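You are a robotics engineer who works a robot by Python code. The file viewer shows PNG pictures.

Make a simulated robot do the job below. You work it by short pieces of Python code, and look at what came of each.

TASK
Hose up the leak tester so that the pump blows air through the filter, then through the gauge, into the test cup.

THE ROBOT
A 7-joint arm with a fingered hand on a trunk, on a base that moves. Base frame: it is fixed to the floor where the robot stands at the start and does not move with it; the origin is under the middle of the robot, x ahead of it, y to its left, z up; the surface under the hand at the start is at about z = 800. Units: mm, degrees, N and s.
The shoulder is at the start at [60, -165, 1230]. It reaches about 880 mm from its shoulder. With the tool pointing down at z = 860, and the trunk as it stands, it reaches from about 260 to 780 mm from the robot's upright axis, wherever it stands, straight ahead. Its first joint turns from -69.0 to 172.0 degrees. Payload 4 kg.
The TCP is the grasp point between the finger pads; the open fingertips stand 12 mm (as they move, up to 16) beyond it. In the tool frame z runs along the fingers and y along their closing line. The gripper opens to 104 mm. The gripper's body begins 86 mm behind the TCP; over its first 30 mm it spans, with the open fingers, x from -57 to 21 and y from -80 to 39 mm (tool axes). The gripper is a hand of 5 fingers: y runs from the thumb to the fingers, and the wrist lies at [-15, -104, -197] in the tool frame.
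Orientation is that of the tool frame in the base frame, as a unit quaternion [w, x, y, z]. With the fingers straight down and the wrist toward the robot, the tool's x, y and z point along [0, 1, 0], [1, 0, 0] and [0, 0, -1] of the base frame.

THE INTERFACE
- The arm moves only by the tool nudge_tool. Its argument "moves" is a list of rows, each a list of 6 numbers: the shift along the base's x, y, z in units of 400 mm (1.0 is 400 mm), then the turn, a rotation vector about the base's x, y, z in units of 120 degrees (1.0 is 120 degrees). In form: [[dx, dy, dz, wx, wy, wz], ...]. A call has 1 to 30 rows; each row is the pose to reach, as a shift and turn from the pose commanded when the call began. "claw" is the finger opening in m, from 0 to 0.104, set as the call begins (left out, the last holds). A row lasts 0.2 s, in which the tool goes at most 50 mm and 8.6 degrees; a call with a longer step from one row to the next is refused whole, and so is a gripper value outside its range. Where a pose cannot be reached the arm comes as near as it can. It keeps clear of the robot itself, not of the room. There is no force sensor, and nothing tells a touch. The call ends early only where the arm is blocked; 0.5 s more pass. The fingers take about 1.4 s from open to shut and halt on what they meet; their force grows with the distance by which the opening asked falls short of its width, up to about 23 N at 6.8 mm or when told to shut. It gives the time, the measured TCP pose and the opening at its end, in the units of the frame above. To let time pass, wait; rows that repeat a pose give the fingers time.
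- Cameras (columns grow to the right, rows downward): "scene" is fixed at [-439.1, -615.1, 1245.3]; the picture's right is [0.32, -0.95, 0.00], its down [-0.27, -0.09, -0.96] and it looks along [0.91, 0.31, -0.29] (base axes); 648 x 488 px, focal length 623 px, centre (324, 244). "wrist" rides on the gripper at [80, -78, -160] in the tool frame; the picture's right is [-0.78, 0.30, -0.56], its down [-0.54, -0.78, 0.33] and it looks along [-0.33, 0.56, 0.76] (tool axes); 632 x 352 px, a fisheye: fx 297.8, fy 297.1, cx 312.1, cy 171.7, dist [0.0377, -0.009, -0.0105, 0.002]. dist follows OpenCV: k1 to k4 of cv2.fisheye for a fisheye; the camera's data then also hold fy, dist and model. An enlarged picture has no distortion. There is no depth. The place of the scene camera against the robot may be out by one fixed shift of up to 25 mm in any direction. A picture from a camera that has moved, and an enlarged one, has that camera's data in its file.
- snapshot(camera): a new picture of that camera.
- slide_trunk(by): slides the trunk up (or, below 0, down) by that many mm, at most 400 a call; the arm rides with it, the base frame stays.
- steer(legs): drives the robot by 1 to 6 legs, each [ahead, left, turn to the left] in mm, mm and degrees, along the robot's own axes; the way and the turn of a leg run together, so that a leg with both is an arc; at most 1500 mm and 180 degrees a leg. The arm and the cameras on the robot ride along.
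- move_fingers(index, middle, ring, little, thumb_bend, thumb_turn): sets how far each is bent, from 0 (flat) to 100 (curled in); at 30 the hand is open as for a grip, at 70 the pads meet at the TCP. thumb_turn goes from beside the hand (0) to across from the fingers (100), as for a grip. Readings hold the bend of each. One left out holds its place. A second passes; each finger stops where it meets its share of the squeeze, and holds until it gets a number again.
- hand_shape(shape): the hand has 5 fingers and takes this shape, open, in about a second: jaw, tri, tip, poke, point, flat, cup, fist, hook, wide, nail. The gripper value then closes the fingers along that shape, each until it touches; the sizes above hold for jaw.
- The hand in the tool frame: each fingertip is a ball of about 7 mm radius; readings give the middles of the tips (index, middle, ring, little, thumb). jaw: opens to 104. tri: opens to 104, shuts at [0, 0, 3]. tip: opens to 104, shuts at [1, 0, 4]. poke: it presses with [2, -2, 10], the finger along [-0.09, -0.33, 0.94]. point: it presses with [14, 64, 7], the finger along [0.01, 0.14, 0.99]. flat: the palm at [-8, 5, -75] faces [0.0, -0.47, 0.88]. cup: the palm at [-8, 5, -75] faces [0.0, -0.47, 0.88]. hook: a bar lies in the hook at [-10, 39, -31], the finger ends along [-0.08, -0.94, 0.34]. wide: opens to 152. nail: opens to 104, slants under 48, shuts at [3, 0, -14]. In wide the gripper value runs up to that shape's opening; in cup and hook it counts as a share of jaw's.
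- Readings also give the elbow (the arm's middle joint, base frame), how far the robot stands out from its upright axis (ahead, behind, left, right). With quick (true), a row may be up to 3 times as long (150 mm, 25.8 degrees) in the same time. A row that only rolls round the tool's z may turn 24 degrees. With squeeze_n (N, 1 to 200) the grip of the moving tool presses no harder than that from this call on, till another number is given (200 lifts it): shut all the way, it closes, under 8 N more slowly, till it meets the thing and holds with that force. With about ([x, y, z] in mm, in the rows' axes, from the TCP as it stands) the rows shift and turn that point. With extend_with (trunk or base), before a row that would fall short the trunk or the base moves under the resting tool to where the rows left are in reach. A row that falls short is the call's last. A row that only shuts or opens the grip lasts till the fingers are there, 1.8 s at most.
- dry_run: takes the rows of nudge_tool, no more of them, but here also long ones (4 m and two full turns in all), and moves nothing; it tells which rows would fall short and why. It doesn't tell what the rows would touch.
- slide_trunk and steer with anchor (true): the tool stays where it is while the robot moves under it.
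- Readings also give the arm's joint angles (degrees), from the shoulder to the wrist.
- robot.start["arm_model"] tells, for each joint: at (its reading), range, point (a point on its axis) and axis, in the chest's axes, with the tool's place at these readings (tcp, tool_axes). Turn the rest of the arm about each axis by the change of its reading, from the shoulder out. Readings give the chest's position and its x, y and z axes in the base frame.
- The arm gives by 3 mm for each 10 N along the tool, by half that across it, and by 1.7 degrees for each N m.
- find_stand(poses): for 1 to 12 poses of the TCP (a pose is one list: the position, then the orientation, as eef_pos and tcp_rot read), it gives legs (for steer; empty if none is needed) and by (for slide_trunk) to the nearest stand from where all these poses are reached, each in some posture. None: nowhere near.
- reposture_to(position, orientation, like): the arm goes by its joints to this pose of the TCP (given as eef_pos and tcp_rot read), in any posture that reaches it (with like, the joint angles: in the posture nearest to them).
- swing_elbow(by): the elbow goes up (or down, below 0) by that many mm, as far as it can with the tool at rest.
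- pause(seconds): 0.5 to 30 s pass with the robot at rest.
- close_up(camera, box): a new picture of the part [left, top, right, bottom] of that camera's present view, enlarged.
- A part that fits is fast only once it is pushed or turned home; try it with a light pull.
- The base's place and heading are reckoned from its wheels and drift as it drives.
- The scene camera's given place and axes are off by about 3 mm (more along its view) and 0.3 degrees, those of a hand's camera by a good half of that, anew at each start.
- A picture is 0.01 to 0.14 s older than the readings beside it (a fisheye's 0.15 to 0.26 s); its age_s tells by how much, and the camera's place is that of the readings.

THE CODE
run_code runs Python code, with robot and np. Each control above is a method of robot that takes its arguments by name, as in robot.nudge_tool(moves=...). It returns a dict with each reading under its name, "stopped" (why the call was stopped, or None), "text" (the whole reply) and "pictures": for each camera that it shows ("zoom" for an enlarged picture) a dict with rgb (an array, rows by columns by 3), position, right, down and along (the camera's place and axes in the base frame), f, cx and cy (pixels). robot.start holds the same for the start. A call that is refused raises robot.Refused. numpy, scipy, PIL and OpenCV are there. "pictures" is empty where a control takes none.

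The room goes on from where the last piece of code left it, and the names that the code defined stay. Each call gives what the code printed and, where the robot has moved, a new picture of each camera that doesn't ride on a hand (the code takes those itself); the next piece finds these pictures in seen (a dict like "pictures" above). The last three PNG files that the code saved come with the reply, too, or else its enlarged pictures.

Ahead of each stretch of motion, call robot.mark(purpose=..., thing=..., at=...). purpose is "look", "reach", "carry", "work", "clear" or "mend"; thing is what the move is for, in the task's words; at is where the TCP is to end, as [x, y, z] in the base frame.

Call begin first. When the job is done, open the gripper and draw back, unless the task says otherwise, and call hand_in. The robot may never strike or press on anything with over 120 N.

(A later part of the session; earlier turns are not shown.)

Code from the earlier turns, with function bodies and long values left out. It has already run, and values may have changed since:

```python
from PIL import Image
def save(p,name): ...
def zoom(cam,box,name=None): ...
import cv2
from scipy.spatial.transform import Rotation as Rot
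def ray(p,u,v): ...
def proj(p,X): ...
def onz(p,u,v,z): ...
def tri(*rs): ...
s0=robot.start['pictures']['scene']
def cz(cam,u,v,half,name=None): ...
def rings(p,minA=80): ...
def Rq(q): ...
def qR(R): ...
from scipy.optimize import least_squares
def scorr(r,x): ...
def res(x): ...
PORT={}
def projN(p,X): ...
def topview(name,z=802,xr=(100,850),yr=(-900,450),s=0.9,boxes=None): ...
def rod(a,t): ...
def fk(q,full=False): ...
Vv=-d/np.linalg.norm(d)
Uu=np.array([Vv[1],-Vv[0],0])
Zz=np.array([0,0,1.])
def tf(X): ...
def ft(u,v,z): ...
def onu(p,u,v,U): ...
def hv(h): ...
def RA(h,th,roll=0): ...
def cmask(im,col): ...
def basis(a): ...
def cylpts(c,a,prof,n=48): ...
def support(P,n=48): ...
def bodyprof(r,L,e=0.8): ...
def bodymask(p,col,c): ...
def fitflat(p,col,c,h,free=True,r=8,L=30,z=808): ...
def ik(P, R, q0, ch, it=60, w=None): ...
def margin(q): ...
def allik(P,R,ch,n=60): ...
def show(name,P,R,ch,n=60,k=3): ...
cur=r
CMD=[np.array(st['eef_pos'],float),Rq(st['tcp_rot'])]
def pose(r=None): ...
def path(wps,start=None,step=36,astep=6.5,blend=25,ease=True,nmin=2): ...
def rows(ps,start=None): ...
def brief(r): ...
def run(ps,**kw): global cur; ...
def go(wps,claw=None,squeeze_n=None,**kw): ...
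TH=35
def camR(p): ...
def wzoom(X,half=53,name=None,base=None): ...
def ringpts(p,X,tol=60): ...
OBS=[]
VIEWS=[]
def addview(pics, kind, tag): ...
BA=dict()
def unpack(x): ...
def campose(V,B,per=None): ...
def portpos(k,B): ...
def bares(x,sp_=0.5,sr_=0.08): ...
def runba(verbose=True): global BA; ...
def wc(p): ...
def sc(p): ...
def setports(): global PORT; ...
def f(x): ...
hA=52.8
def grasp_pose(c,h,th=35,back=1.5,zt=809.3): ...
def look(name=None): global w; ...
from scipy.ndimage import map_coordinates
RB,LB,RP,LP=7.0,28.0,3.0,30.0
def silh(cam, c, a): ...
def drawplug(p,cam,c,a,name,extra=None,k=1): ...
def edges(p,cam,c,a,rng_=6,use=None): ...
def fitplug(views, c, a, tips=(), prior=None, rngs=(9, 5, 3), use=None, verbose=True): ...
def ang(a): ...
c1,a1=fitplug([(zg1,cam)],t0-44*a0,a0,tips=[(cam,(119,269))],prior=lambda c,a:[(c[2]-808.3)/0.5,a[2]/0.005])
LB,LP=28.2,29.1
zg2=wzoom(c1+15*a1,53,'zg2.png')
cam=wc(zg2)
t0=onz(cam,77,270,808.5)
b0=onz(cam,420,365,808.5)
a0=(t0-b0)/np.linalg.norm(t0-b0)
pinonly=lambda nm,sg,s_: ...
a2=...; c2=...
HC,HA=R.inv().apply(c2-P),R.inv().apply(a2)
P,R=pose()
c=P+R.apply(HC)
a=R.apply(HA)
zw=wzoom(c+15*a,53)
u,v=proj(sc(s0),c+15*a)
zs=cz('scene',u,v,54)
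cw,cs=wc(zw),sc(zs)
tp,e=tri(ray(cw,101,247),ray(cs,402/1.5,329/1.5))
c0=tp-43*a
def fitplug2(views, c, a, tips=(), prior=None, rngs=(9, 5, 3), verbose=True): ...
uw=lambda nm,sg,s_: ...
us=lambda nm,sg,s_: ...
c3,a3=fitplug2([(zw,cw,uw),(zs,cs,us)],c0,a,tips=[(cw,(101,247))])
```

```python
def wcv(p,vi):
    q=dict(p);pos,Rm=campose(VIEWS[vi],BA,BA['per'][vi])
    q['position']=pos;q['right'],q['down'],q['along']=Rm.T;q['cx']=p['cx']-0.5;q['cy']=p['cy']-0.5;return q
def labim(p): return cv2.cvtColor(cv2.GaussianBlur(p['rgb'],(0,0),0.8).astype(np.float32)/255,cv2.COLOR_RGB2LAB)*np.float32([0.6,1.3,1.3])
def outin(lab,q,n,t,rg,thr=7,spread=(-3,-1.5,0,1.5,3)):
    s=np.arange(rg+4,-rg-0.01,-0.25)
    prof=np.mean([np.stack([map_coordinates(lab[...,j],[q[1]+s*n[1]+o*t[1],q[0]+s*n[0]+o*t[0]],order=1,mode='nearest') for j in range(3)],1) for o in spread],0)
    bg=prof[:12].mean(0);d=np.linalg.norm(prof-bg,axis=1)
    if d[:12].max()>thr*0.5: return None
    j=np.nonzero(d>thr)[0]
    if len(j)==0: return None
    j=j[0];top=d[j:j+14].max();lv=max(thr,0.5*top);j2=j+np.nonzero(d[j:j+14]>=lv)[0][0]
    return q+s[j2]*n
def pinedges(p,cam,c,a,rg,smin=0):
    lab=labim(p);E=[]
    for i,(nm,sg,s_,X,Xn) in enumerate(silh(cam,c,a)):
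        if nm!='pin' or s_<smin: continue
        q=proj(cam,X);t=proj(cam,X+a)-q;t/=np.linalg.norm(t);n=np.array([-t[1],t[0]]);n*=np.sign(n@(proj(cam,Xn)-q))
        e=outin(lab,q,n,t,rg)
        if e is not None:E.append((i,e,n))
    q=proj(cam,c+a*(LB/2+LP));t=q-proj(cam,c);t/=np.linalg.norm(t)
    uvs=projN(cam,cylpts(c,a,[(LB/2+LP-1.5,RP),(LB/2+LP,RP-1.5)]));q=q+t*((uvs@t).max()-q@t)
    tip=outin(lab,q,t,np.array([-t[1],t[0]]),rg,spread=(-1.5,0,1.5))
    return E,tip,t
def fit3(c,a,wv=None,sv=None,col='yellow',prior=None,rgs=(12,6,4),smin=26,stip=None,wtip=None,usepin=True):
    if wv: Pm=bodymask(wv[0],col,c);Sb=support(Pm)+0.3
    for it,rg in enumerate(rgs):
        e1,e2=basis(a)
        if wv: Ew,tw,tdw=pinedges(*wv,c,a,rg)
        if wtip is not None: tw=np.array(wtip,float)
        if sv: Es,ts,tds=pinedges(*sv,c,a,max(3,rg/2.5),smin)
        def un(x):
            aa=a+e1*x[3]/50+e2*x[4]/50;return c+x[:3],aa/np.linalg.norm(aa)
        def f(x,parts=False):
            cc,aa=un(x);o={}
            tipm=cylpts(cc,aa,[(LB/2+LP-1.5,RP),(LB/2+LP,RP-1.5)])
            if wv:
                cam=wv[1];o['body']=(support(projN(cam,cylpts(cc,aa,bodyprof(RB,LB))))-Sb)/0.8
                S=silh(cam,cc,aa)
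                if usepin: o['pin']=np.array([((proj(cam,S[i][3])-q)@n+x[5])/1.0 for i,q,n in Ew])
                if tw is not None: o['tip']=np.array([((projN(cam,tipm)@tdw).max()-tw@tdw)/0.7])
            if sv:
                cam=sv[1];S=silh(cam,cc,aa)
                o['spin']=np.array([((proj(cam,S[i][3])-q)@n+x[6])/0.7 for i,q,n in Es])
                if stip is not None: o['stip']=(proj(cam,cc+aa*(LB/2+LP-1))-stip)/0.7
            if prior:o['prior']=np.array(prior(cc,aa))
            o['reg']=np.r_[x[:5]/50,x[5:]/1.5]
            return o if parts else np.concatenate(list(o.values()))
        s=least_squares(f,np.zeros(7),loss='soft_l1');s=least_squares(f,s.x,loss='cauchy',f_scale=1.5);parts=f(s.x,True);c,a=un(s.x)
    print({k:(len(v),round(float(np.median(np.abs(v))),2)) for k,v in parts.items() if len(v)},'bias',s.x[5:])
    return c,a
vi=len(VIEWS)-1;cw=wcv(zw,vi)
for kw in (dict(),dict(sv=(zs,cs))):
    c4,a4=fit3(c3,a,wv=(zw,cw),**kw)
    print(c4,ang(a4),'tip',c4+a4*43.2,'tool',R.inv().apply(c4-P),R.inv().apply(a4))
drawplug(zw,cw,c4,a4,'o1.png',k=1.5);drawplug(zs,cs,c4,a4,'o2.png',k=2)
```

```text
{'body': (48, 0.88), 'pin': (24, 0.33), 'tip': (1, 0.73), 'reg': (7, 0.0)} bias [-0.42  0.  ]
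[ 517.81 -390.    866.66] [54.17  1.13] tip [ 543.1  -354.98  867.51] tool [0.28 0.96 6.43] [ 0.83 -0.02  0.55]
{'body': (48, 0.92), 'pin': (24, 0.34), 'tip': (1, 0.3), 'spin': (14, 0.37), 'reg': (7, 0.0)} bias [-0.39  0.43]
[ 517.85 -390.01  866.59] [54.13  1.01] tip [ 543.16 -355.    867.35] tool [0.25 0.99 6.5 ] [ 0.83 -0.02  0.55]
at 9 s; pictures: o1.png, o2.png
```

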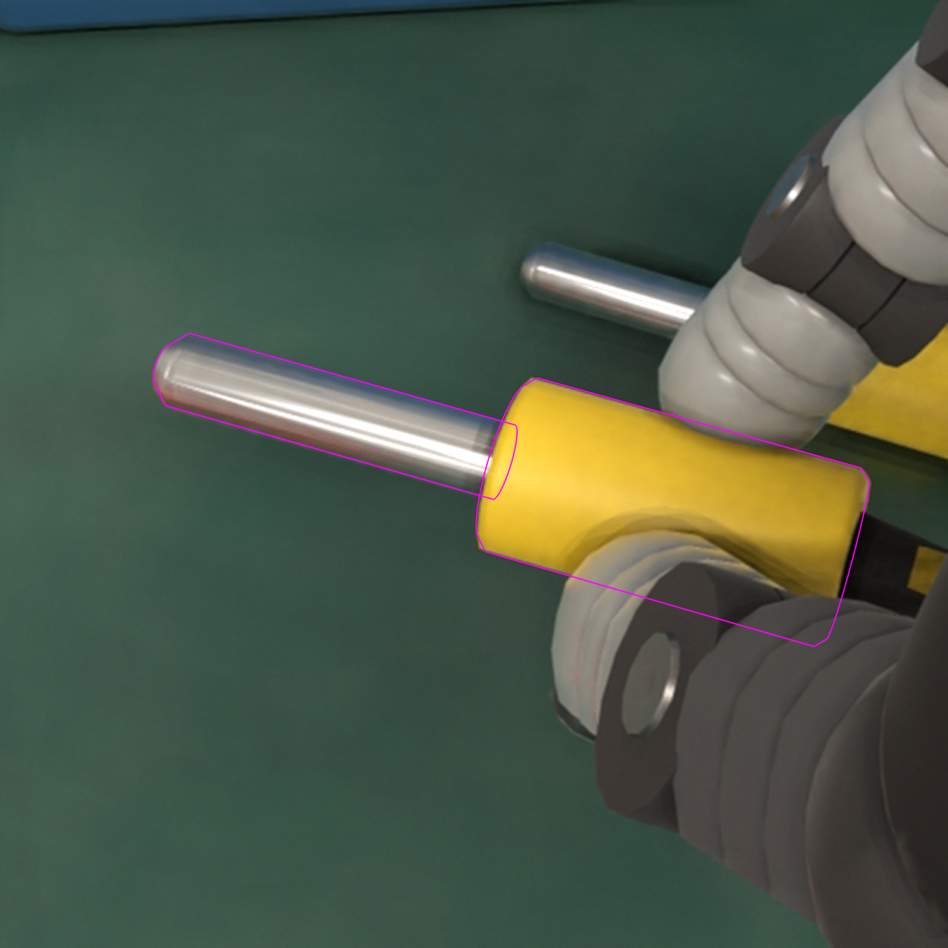

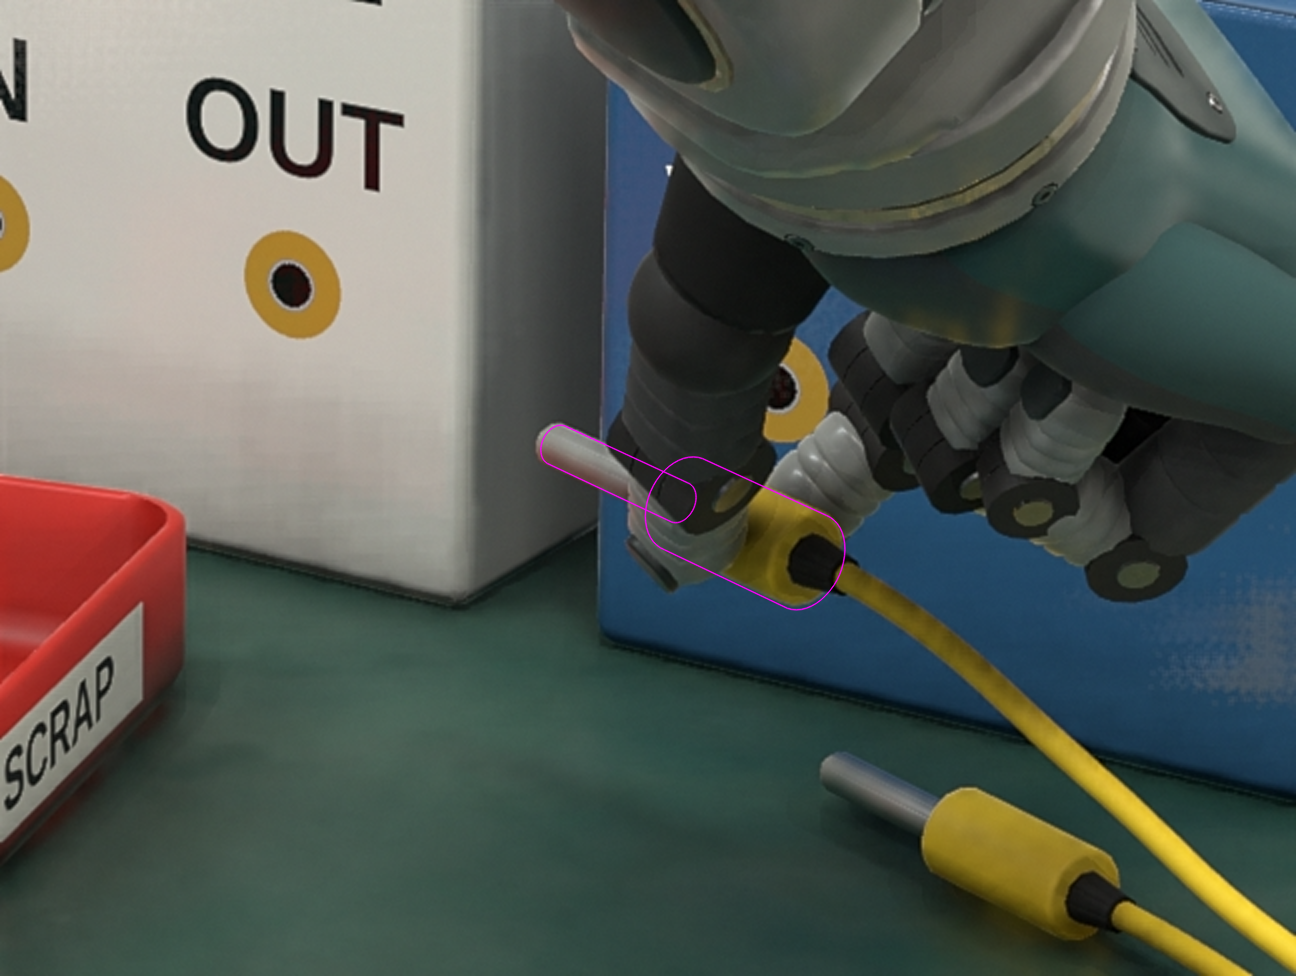

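```python
def inhand(zw,c,a,col,name=None,**kw):
    cam=wc(zw);c,a=fit3(c,a,wv=(zw,cam),col=col,**kw)
    if name: drawplug(zw,cam,c,a,name,k=1.5)
    P,R=pose();return R.inv().apply(c-P),R.inv().apply(a)
HC,HA=inhand(zw,c4,a4,'yellow');print(HC,HA)
TIP=LB/2+LP
def port_pose(k,stand,Rref=None,dz=0):
    n=hv(BA['hd']);Rref=Rref or RA(BA['hd'],TH)
    a=Rref.apply(HA);ax=np.cross(a,n);Rn=Rot.from_rotvec(ax/np.linalg.norm(ax)*np.arcsin(np.linalg.norm(ax)))*Rref
    return PORT[k]-stand*n+[0,0,dz]-Rn.apply(HC+TIP*HA),Rn
Pp,Rp=port_pose('gIN',14);print(tf(Pp))
wps=[(Pp-28*Uu-22*Vv+[0,0,20],Rp),(Pp-10*Uu,Rp),(Pp,Rp)]
ps=path(wps,step=28,astep=6)
print(len(ps),robot.dry_run(moves=rows(ps+[port_pose('gIN',-30)]))['text'])
run(ps)
look('w.png');P,R=pose()
c=P+R.apply(HC);a=R.apply(HA)
zw=wzoom(c+25*a,56);drawplug(zw,wc(zw),c,a,'o1.png',k=1.5)
```

```text
{'body': (48, 0.88), 'pin': (24, 0.38), 'tip': (1, 0.75), 'reg': (7, 0.0)} bias [-0.42  0.  ]
[1.54 1.33 6.36] [ 0.84 -0.02  0.55]
[634.13 -45.23 855.73]
16 every row is in reach
fingertips at the last pose, as now bent (base frame): [[641.0, -230.0, 852.0], [604.0, -205.0, 900.0], [589.0, -198.0, 896.0], [577.0, -194.0, 893.0], [647.0, -209.0, 853.0]]
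t 12.2 stopped None | uvz [633.67 -43.37 855.6 ] err [-0.45  1.86 -0.13] rot err [-0.02  0.46  0.1 ] gap 10.9
  q [36.1, 20.2, -45.2, 86.3, -9.9, -112.2, 144.2] elbow [ 321.05 -192.23  975.6 ] tips [1.3, 9.2, 3.1] [2.4, -11.9, 3.0] trunk [-725.0, 185.0] base [-1.8, 0.3, -0.1]
at 12 s; pictures: scene, w.png, o1.png
```

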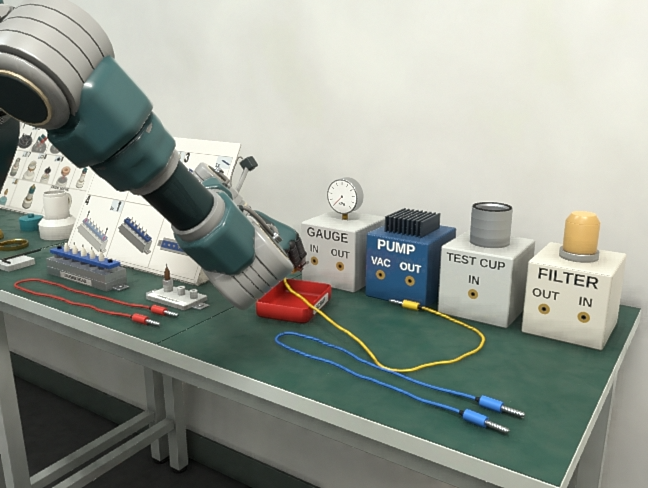

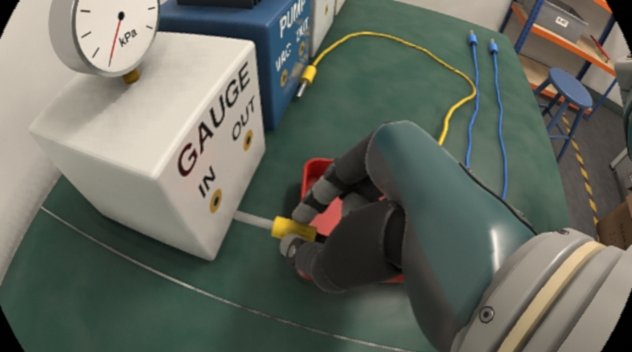

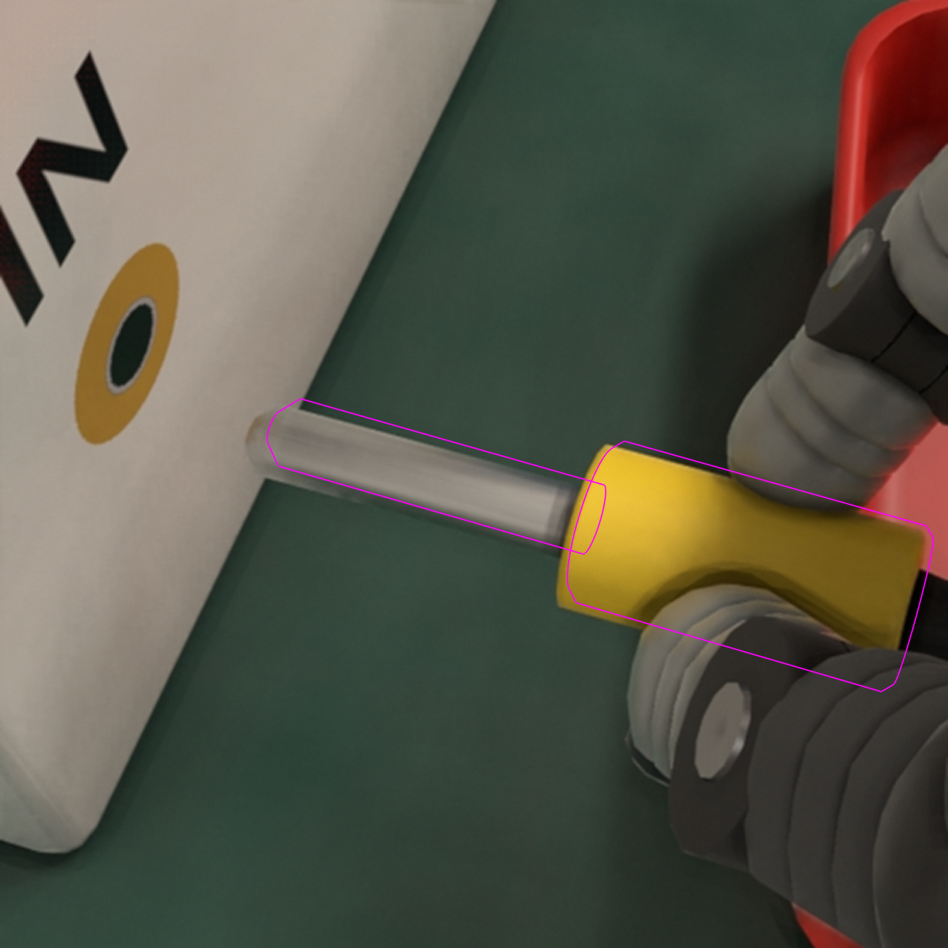

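```python
addview([(k,wzoom(PORT[k])) for k in('gIN','gOUT')],'wrist','pre_gIN')
s=runba();setports();vi=len(VIEWS)-1
cw=wcv(zw,vi)
u,v=proj(sc(s0),c+30*a);zs=cz('scene',u,v,54);cs=sc(zs)
def report(c,a,k):
    n=hv(BA['hd']);l=np.array([-n[1],n[0],0]);t=c+TIP*a-PORT[k];cc=c-PORT[k]
    print('tip rel port (in,left,up)',np.array([t@n,t@l,t[2]]),'body',np.array([cc@n,cc@l,cc[2]]),'yaw,pitch',ang(a)-[BA['hd'],0])
    return np.array([t@n,t@l,t[2]])
def ringline(k):
    n=hv(BA['hd']);l=np.array([-n[1],n[0],0]);t=np.linspace(0,2*np.pi,40)
    return [PORT[k]+r*(np.outer(np.cos(t),l)+np.outer(np.sin(t),Zz)) for r in(9,3.5)]
c5,a5=fit3(c+1.2*a,a,wv=(zw,cw));report(c5,a5,'gIN')
drawplug(zw,cw,c5,a5,'o1.png',k=1.5,extra=ringline('gIN'));drawplug(zs,cs,c5,a5,'o2.png',k=2,extra=ringline('gIN'))
```

```text
pre_gIN gIN obs-pred px [-20.6   10.39] f 1563.1
pre_gIN gOUT obs-pred px [-17.47   8.08] f 1654.5
he [ 2.62 -2.27  0.84  0.06  0.06 -0.05] +- [0.71 0.79 0.9  0.09 0.09 0.12]
sc [-3.88 -0.08 -6.07  0.09  0.14 -0.29] +- [1.57 2.79 3.04 0.05 0.18 0.14]
u 695.39 +- 0.58
v -299.9 +- 0.52
z 851.54 +- 0.98
hd -15.23 +- 0.14
r 8.99 +- 0.01
pitch 148.2 +- 0.08
   start [-0.21  0.46  0.12  0.06  0.04  0.06]
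   aboveY [ 0.54 -0.05 -0.66 -0.01  0.01 -0.06]
   scene [ 0. -0.  0.  0. -0. -0.]
   atYA [ 0.26  0.    1.13 -0.03 -0.09  0.06]
   liftYA [-0.54 -0.57 -0.55 -0.    0.08 -0.06]
   pre_gIN [-0.06  0.17 -0.23  0.03  0.02 -0.02]
rms 0.26320791191229886
{'body': (48, 0.85), 'pin': (20, 0.42), 'tip': (1, 3.77), 'reg': (7, 0.0)} bias [-2.96  0.  ]
tip rel port (in,left,up) [-14.33   4.99   2.1 ] body [-57.42   3.86  -0.87] yaw,pitch [1.5  3.95]
at 12 s; pictures: o1.png, o2.png
```

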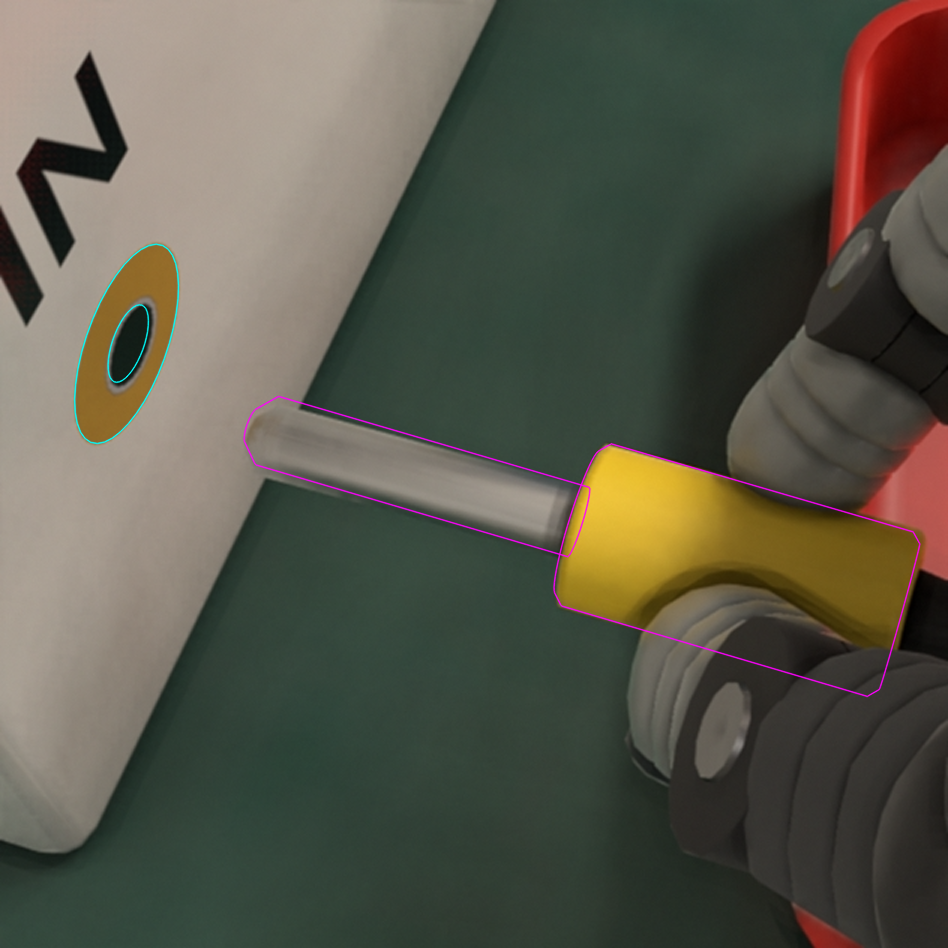

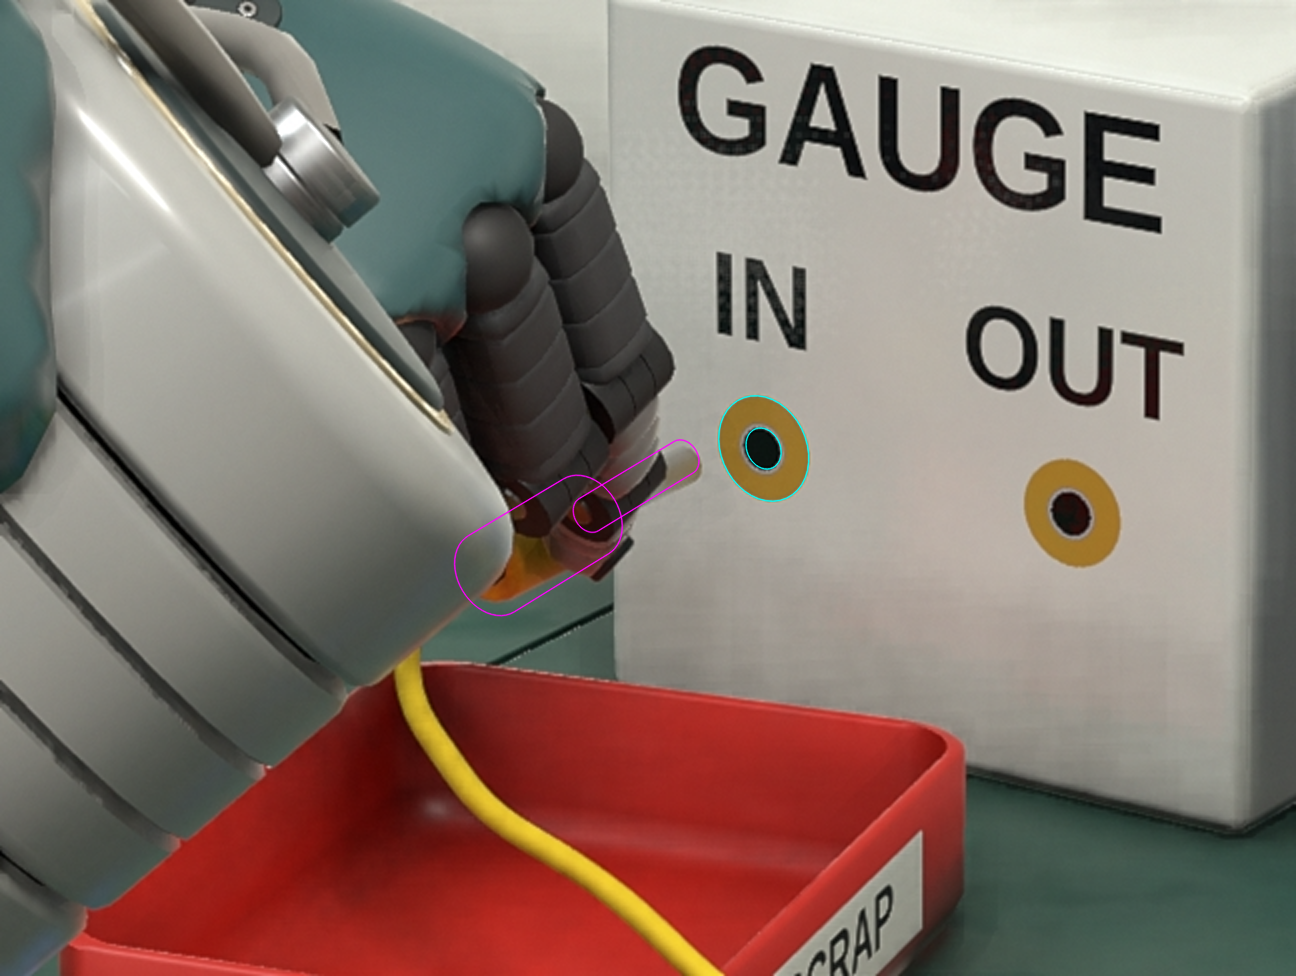

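```python
def crop(p,cam,X,half=60,k=8,name='c.png',c=None,a=None,lo=None):
    uv=proj(cam,X);x0,y0=int(uv[0]-half),int(uv[1]-half)
    im=cv2.warpAffine(p['rgb'],np.float32([[k,0,-x0*k+(k-1)/2],[0,k,-y0*k+(k-1)/2]]),(2*half*k,2*half*k),flags=cv2.INTER_CUBIC).astype(float)
    l,h=np.percentile(im,1),np.percentile(im,99.5);im=np.clip((im-l)/(h-l),0,1)*255;im=im.astype(np.uint8)
    for g in range((x0//10+1)*10,x0+2*half,10):
        x=int((g-x0)*k+(k-1)/2);cv2.line(im,(x,0),(x,8),(255,0,0),1);cv2.putText(im,str(g),(x-12,20),0,0.4,(255,0,0),1)
    for g in range((y0//10+1)*10,y0+2*half,10):
        y=int((g-y0)*k+(k-1)/2);cv2.line(im,(0,y),(8,y),(255,0,0),1);cv2.putText(im,str(g),(10,y+4),0,0.4,(255,0,0),1)
    if c is not None:
        uv=(projN(cam,cylpts(c,a,[(LB/2,RP),(LB/2+LP-1.5,RP),(LB/2+LP,RP-1.5)]))-[x0,y0])*k+(k-1)/2
        hull=cv2.convexHull(uv.astype(np.int32))[:,0];hull=np.r_[hull,hull[:1]]
        for i in range(len(hull)-1):
            L=np.linalg.norm(hull[i+1]-hull[i])
            for t in np.arange(0,1,14/max(L,14)): cv2.circle(im,tuple(int(z) for z in hull[i]+t*(hull[i+1]-hull[i])),1,(255,0,255),-1)
    if name: Image.fromarray(im).save(name)
    print('crop origin',x0,y0,'k',k);return im
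crop(zw,cw,c5+a5*38,55,8,'o1.png',c5,a5);crop(zs,cs,c5+a5*38,36,12,'o2.png',c5,a5);
```

```text
crop origin 150 239 k 8
crop origin 299 195 k 12
at 12 s; pictures: o1.png, o2.png
```

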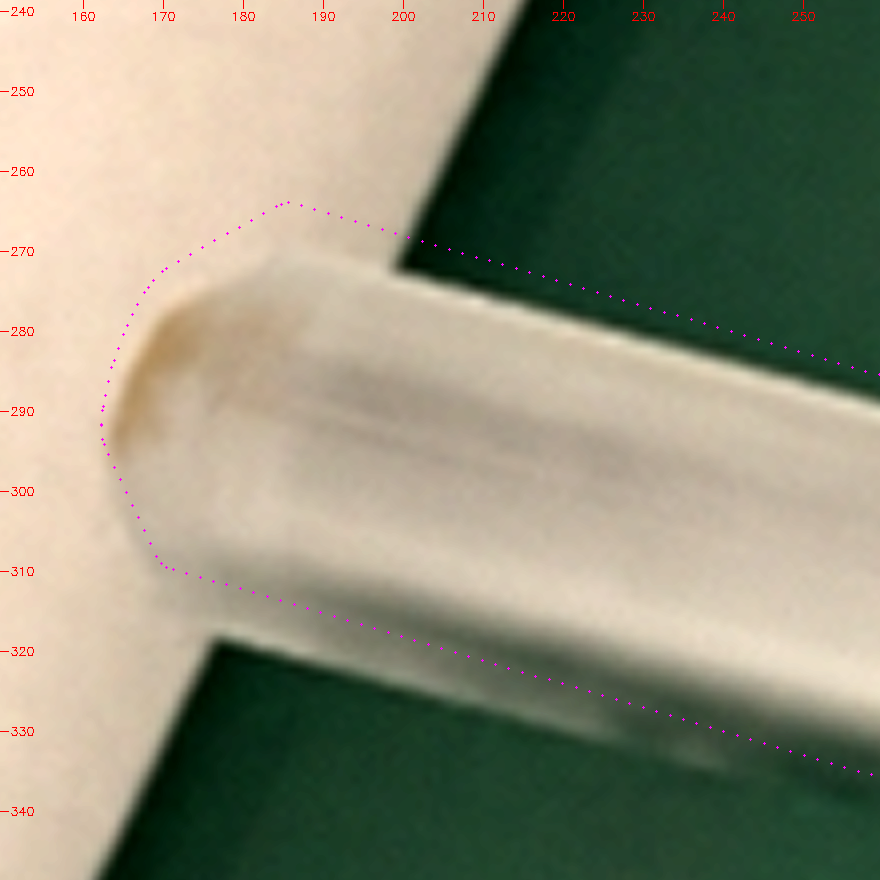

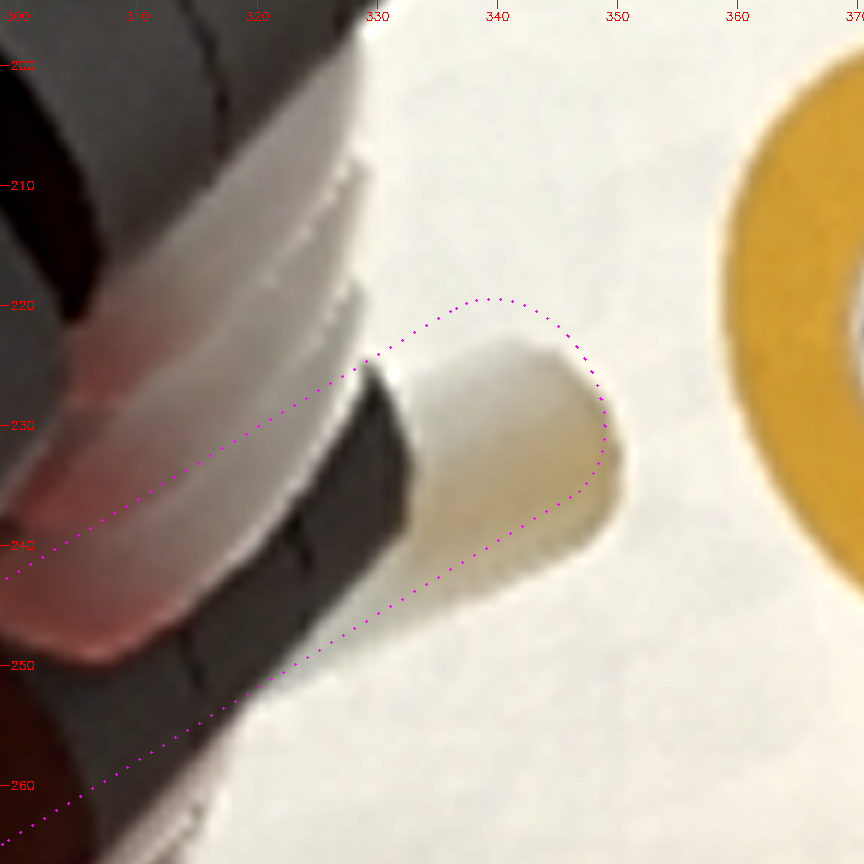

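```python
def pinprof(): return [(LB/2-3,RP),(LB/2+LP-1.8,RP),(LB/2+LP-0.7,RP-0.55),(LB/2+LP,RP-1.6)]
DIRS=np.stack([np.cos(np.linspace(0,2*np.pi,1440,endpoint=False)),np.sin(np.linspace(0,2*np.pi,1440,endpoint=False))])
def sdist(uv,pts):
    S=(uv@DIRS).max(0);return (np.array(pts,float)@DIRS-S).max(1)
def fitm(c,a,items,bodies=(),prior=None):
    Sbs=[(cam,support(bodymask(p,col,c))+0.3) for p,cam,col in bodies];e1,e2=basis(a)
    def un(x):
        aa=a+e1*x[3]/50+e2*x[4]/50;return c+x[:3],aa/np.linalg.norm(aa)
    def f(x,parts=False):
        cc,aa=un(x);o=[]
        for cam,kind,pts,sig in items:
            M=cylpts(cc,aa,pinprof() if kind=='pin' else bodyprof(RB,LB))
            o.append(sdist(projN(cam,M),pts)/sig)
        for cam,Sb in Sbs:
            r=(support(projN(cam,cylpts(cc,aa,bodyprof(RB,LB))))-Sb)/1.0
            o.append(np.sign(r)*np.sqrt(2.25*np.log1p((r/1.5)**2))*0.7)
        if prior:o.append(np.array(prior(cc,aa)))
        return o if parts else np.concatenate(o+[x/50])
    s=least_squares(f,np.zeros(5),diff_step=None,x_scale=1.0)
    for r in f(s.x,True): print('   res',np.round(r,1) if len(r)<14 else round(float(np.median(np.abs(r))),2))
    return un(s.x)
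itw=(cw,'pin',[(199,272.5),(230,281),(258,289),(177,318),(200,324.3),(225,331),(164.5,291)],0.6)
its=(cs,'pin',[(333,226),(339,223.3),(324,251),(335,246),(345,241.8),(350.4,233)],0.5)
for items in([itw],[itw,its]):
    c6,a6=fitm(c5,a5,items,[(zw,cw,'yellow')]);report(c6,a6,'gIN')
drawplug(zw,cw,c6,a6,'o1.png',k=1.5,extra=ringline('gIN'));drawplug(zs,cs,c6,a6,'o2.png',k=2,extra=ringline('gIN'))
```

```text
res [ 1.5  1.2  0.6  1.5  1.4  1.  -0.6]
   res 0.52
tip rel port (in,left,up) [-14.2    5.18   0.63] body [-57.33   3.56  -1.38] yaw,pitch [2.15 2.66]
   res [ 1.4  1.1  0.4  1.6  1.5  1.1 -0.4]
   res [ 0.4  0.9 -2.  -0.2  2.   3.2]
   res 0.61
tip rel port (in,left,up) [-14.22   5.15   0.57] body [-57.38   3.83  -0.72] yaw,pitch [1.75 1.71]
at 12 s; pictures: o1.png, o2.png
```

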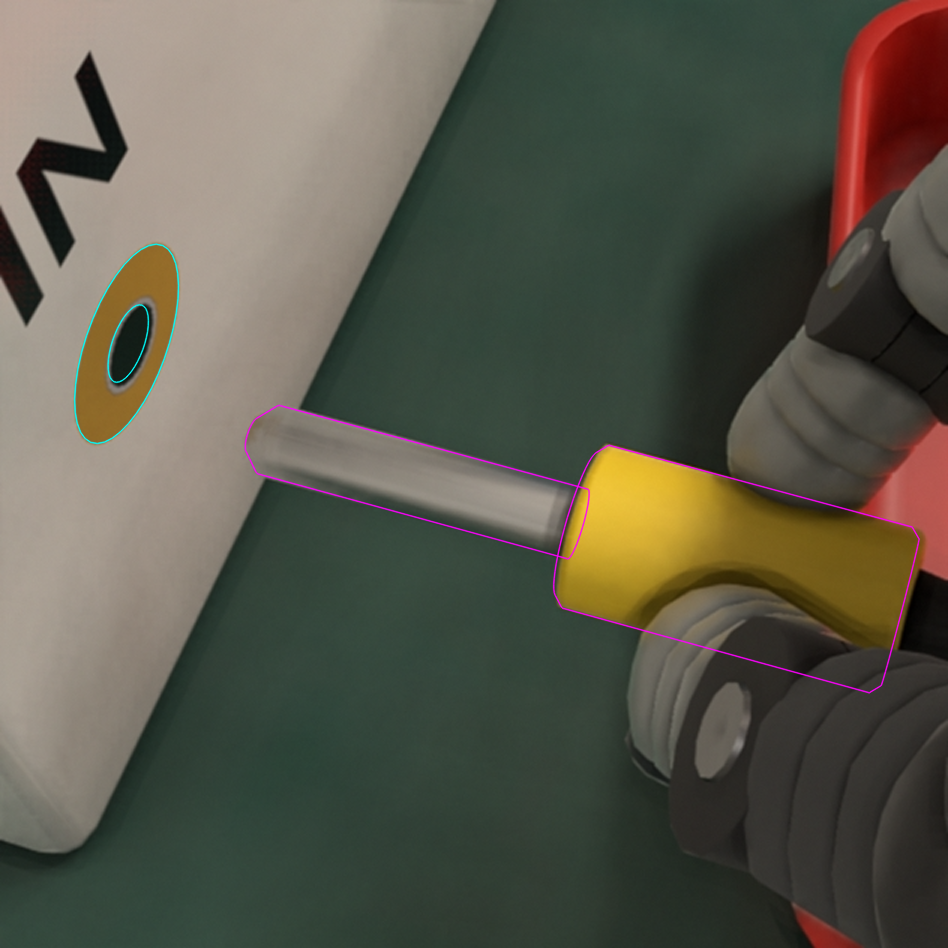

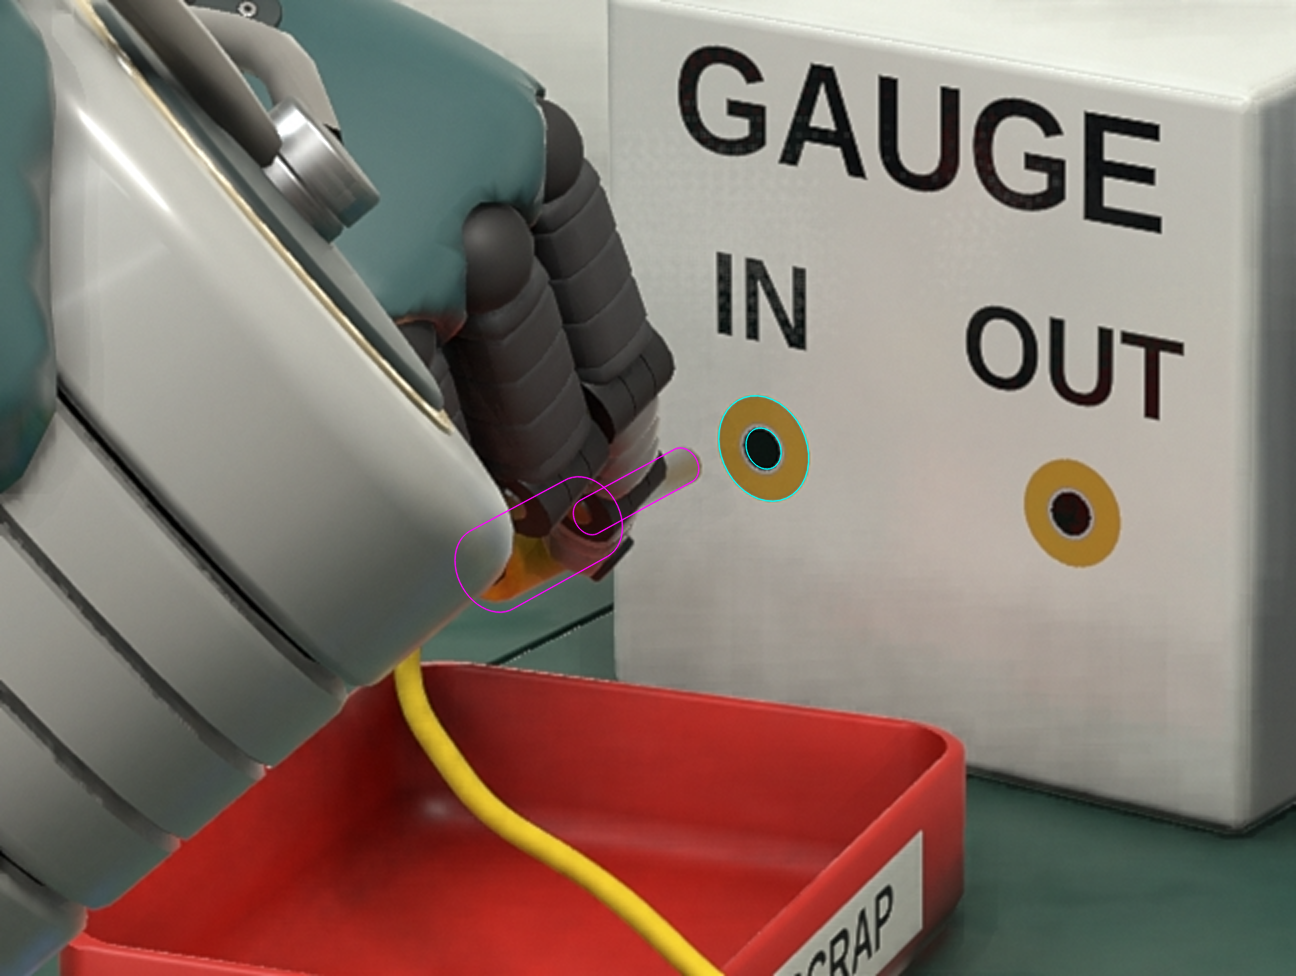

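```python
RP=3.08
itb=(cs,'body',[(249.5,300.5),(265,293.5),(279,286.5)],0.5)
c6,a6=fitm(c6,a6,[itw,its,itb],[(zw,cw,'yellow')]);d=report(c6,a6,'gIN')
def sethand(c,a,vi):
    # plug pose in the tool frame, taking out this view's reading error
    global HC,HA
    per=BA['per'][vi];V=VIEWS[vi];pos0,_=campose(V,BA);Rp_=Rot.from_rotvec(np.radians(per[3:]))
    c0=pos0+Rp_.inv().apply(c-pos0-per[:3]);a0=Rp_.inv().apply(a);P,R=pose()
    HC,HA=R.inv().apply(c0-P),R.inv().apply(a0);print('in hand',HC,HA)
def servo(c,a,k,stand,ga=1.0):
    n=hv(BA['hd']);ax=np.cross(a,n);dR=Rot.from_rotvec(ax*ga)
    P,R=pose();tip=c+TIP*a
    Pn=PORT[k]-stand*n+dR.apply(P-tip)
    return CMD[0]+(Pn-P),dR*CMD[1]
sethand(c6,a6,vi)
Pn,Rn=servo(c6,a6,'gIN',3.5);print(tf(Pn-CMD[0]))
n_=hv(BA['hd'])
run([(Pn-7*n_,Rn),(Pn-2.5*n_,Rn),(Pn,Rn)])
def measure(k,tag,col,others=()):
    global zw,cw,zs,cs,vi,c,a
    look();P,R=pose();c=P+R.apply(HC);a=R.apply(HA)
    zw=wzoom(c+22*a,56)
    n0=len(OBS);addview([(k,zw)]+[(o,wzoom(PORT[o])) for o in others],'wrist',tag)
    runba(False);setports();vi=len(VIEWS)-1;cw=wcv(zw,vi);print('per',BA['per'][vi])
    u,v=proj(sc(s0),c+30*a);zs=cz('scene',u,v,54);cs=sc(zs)
    per=BA['per'][vi];pos0,_=campose(VIEWS[vi],BA);Rp_=Rot.from_rotvec(np.radians(per[3:]))
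    c=pos0+per[:3]+Rp_.apply(c-pos0);a=Rp_.apply(a)
    report(c,a,k)
    drawplug(zw,cw,c,a,'o1.png',k=1.5,extra=ringline(k));drawplug(zs,cs,c,a,'o2.png',k=2,extra=ringline(k))
measure('gIN','pre2_gIN','yellow',['gOUT'])
```

```text
res [ 0.2  0.1 -0.5  0.8  0.6  0.3  0.2]
   res [ 0.1  1.  -0.7 -0.1  1.   2.9]
   res [-0.2 -0.1 -0.4]
   res 0.87
tip rel port (in,left,up) [-14.29   5.07   0.43] body [-57.49   4.35   0.44] yaw,pitch [ 0.96 -0.01]
in hand [ 2.13 -0.05  5.35] [ 0.84 -0.04  0.54]
[10.78 -4.28 -0.44]
t 13.1 stopped None | uvz [644.29 -47.74 855.  ] err [-0.62  1.77 -0.28] rot err [0.15 0.53 0.14] gap 10.9
  q [37.0, 19.9, -44.5, 83.6, -9.8, -111.0, 144.1] elbow [ 326.05 -192.33  980.9 ] tips [1.3, 9.2, 3.1] [2.4, -11.9, 3.0] trunk [-725.0, 185.0] base [-1.8, 0.3, -0.1]
pre2_gIN gIN obs-pred px [-22.16  17.58] f 1559.7
pre2_gIN gOUT obs-pred px [-18.72  15.65] f 1676.1
per [ 0.13  0.18  0.06 -0.01  0.02  0.06]
tip rel port (in,left,up) [-3.14 -0.01  0.09] body [-46.34  -0.1    0.16] yaw,pitch [ 0.12 -0.09]
at 13 s; pictures: scene, o1.png, o2.png
```

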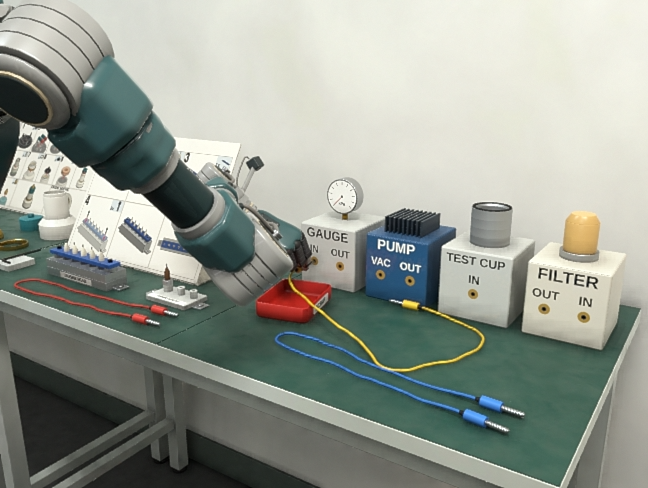

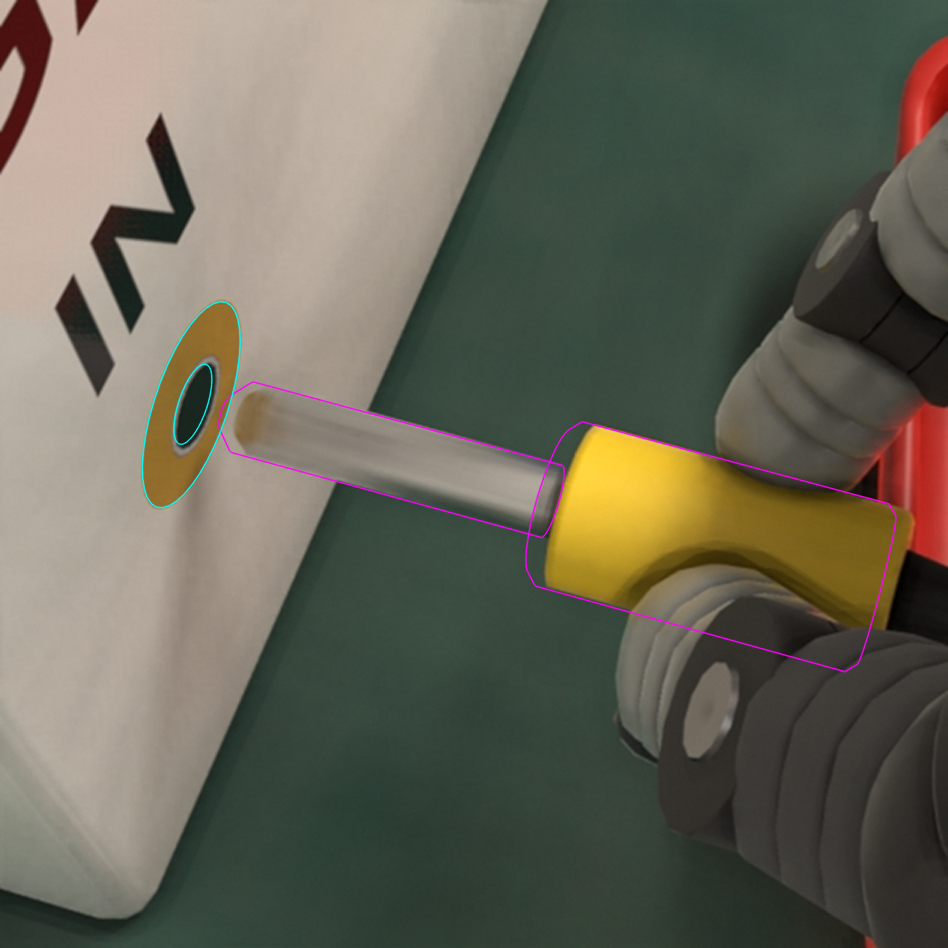

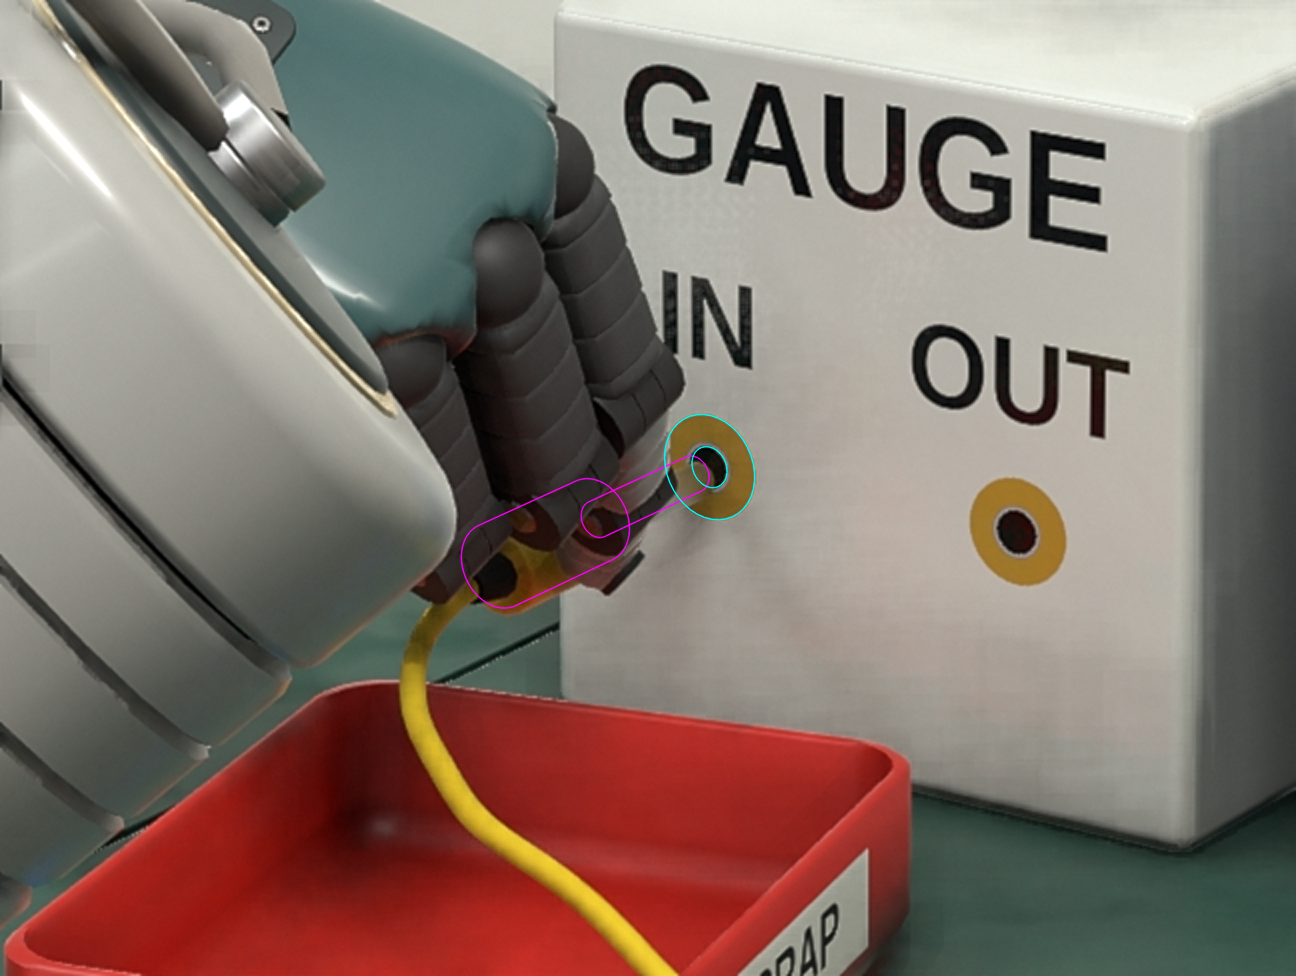

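```python
print(BA['he'],BA['u'],BA['v'],BA['z'])
def cR(cam): return np.array([cam['right'],cam['down'],cam['along']]).T
def tocam(cam,c,a): return cR(cam).T@(c-cam['position']),cR(cam).T@a
def fromcam(cam,cc,ac): return cam['position']+cR(cam)@cc,cR(cam)@ac
CC,CA=tocam(itw[0],c6,a6)
c,a=fromcam(cw,CC,CA);report(c,a,'gIN')
P,R=pose();print('raw camera in tool',R.inv().apply(np.array(zw['position'])-P))
drawplug(zw,cw,c,a,'o1.png',k=1.5,extra=ringline('gIN'));crop(zs,cs,c+a*38,36,12,'o2.png',c,a);
```

```text
[ 2.64 -2.05  0.68  0.08  0.06 -0.06] 695.1668587403876 -299.9377773856015 851.5704483312697
tip rel port (in,left,up) [-4.03 -0.72 -1.26] body [-47.23  -0.73  -1.22] yaw,pitch [ 0.01 -0.06]
raw camera in tool [  79.18  -76.43 -161.51]
crop origin 304 208 k 12
at 13 s; pictures: o1.png, o2.png
```

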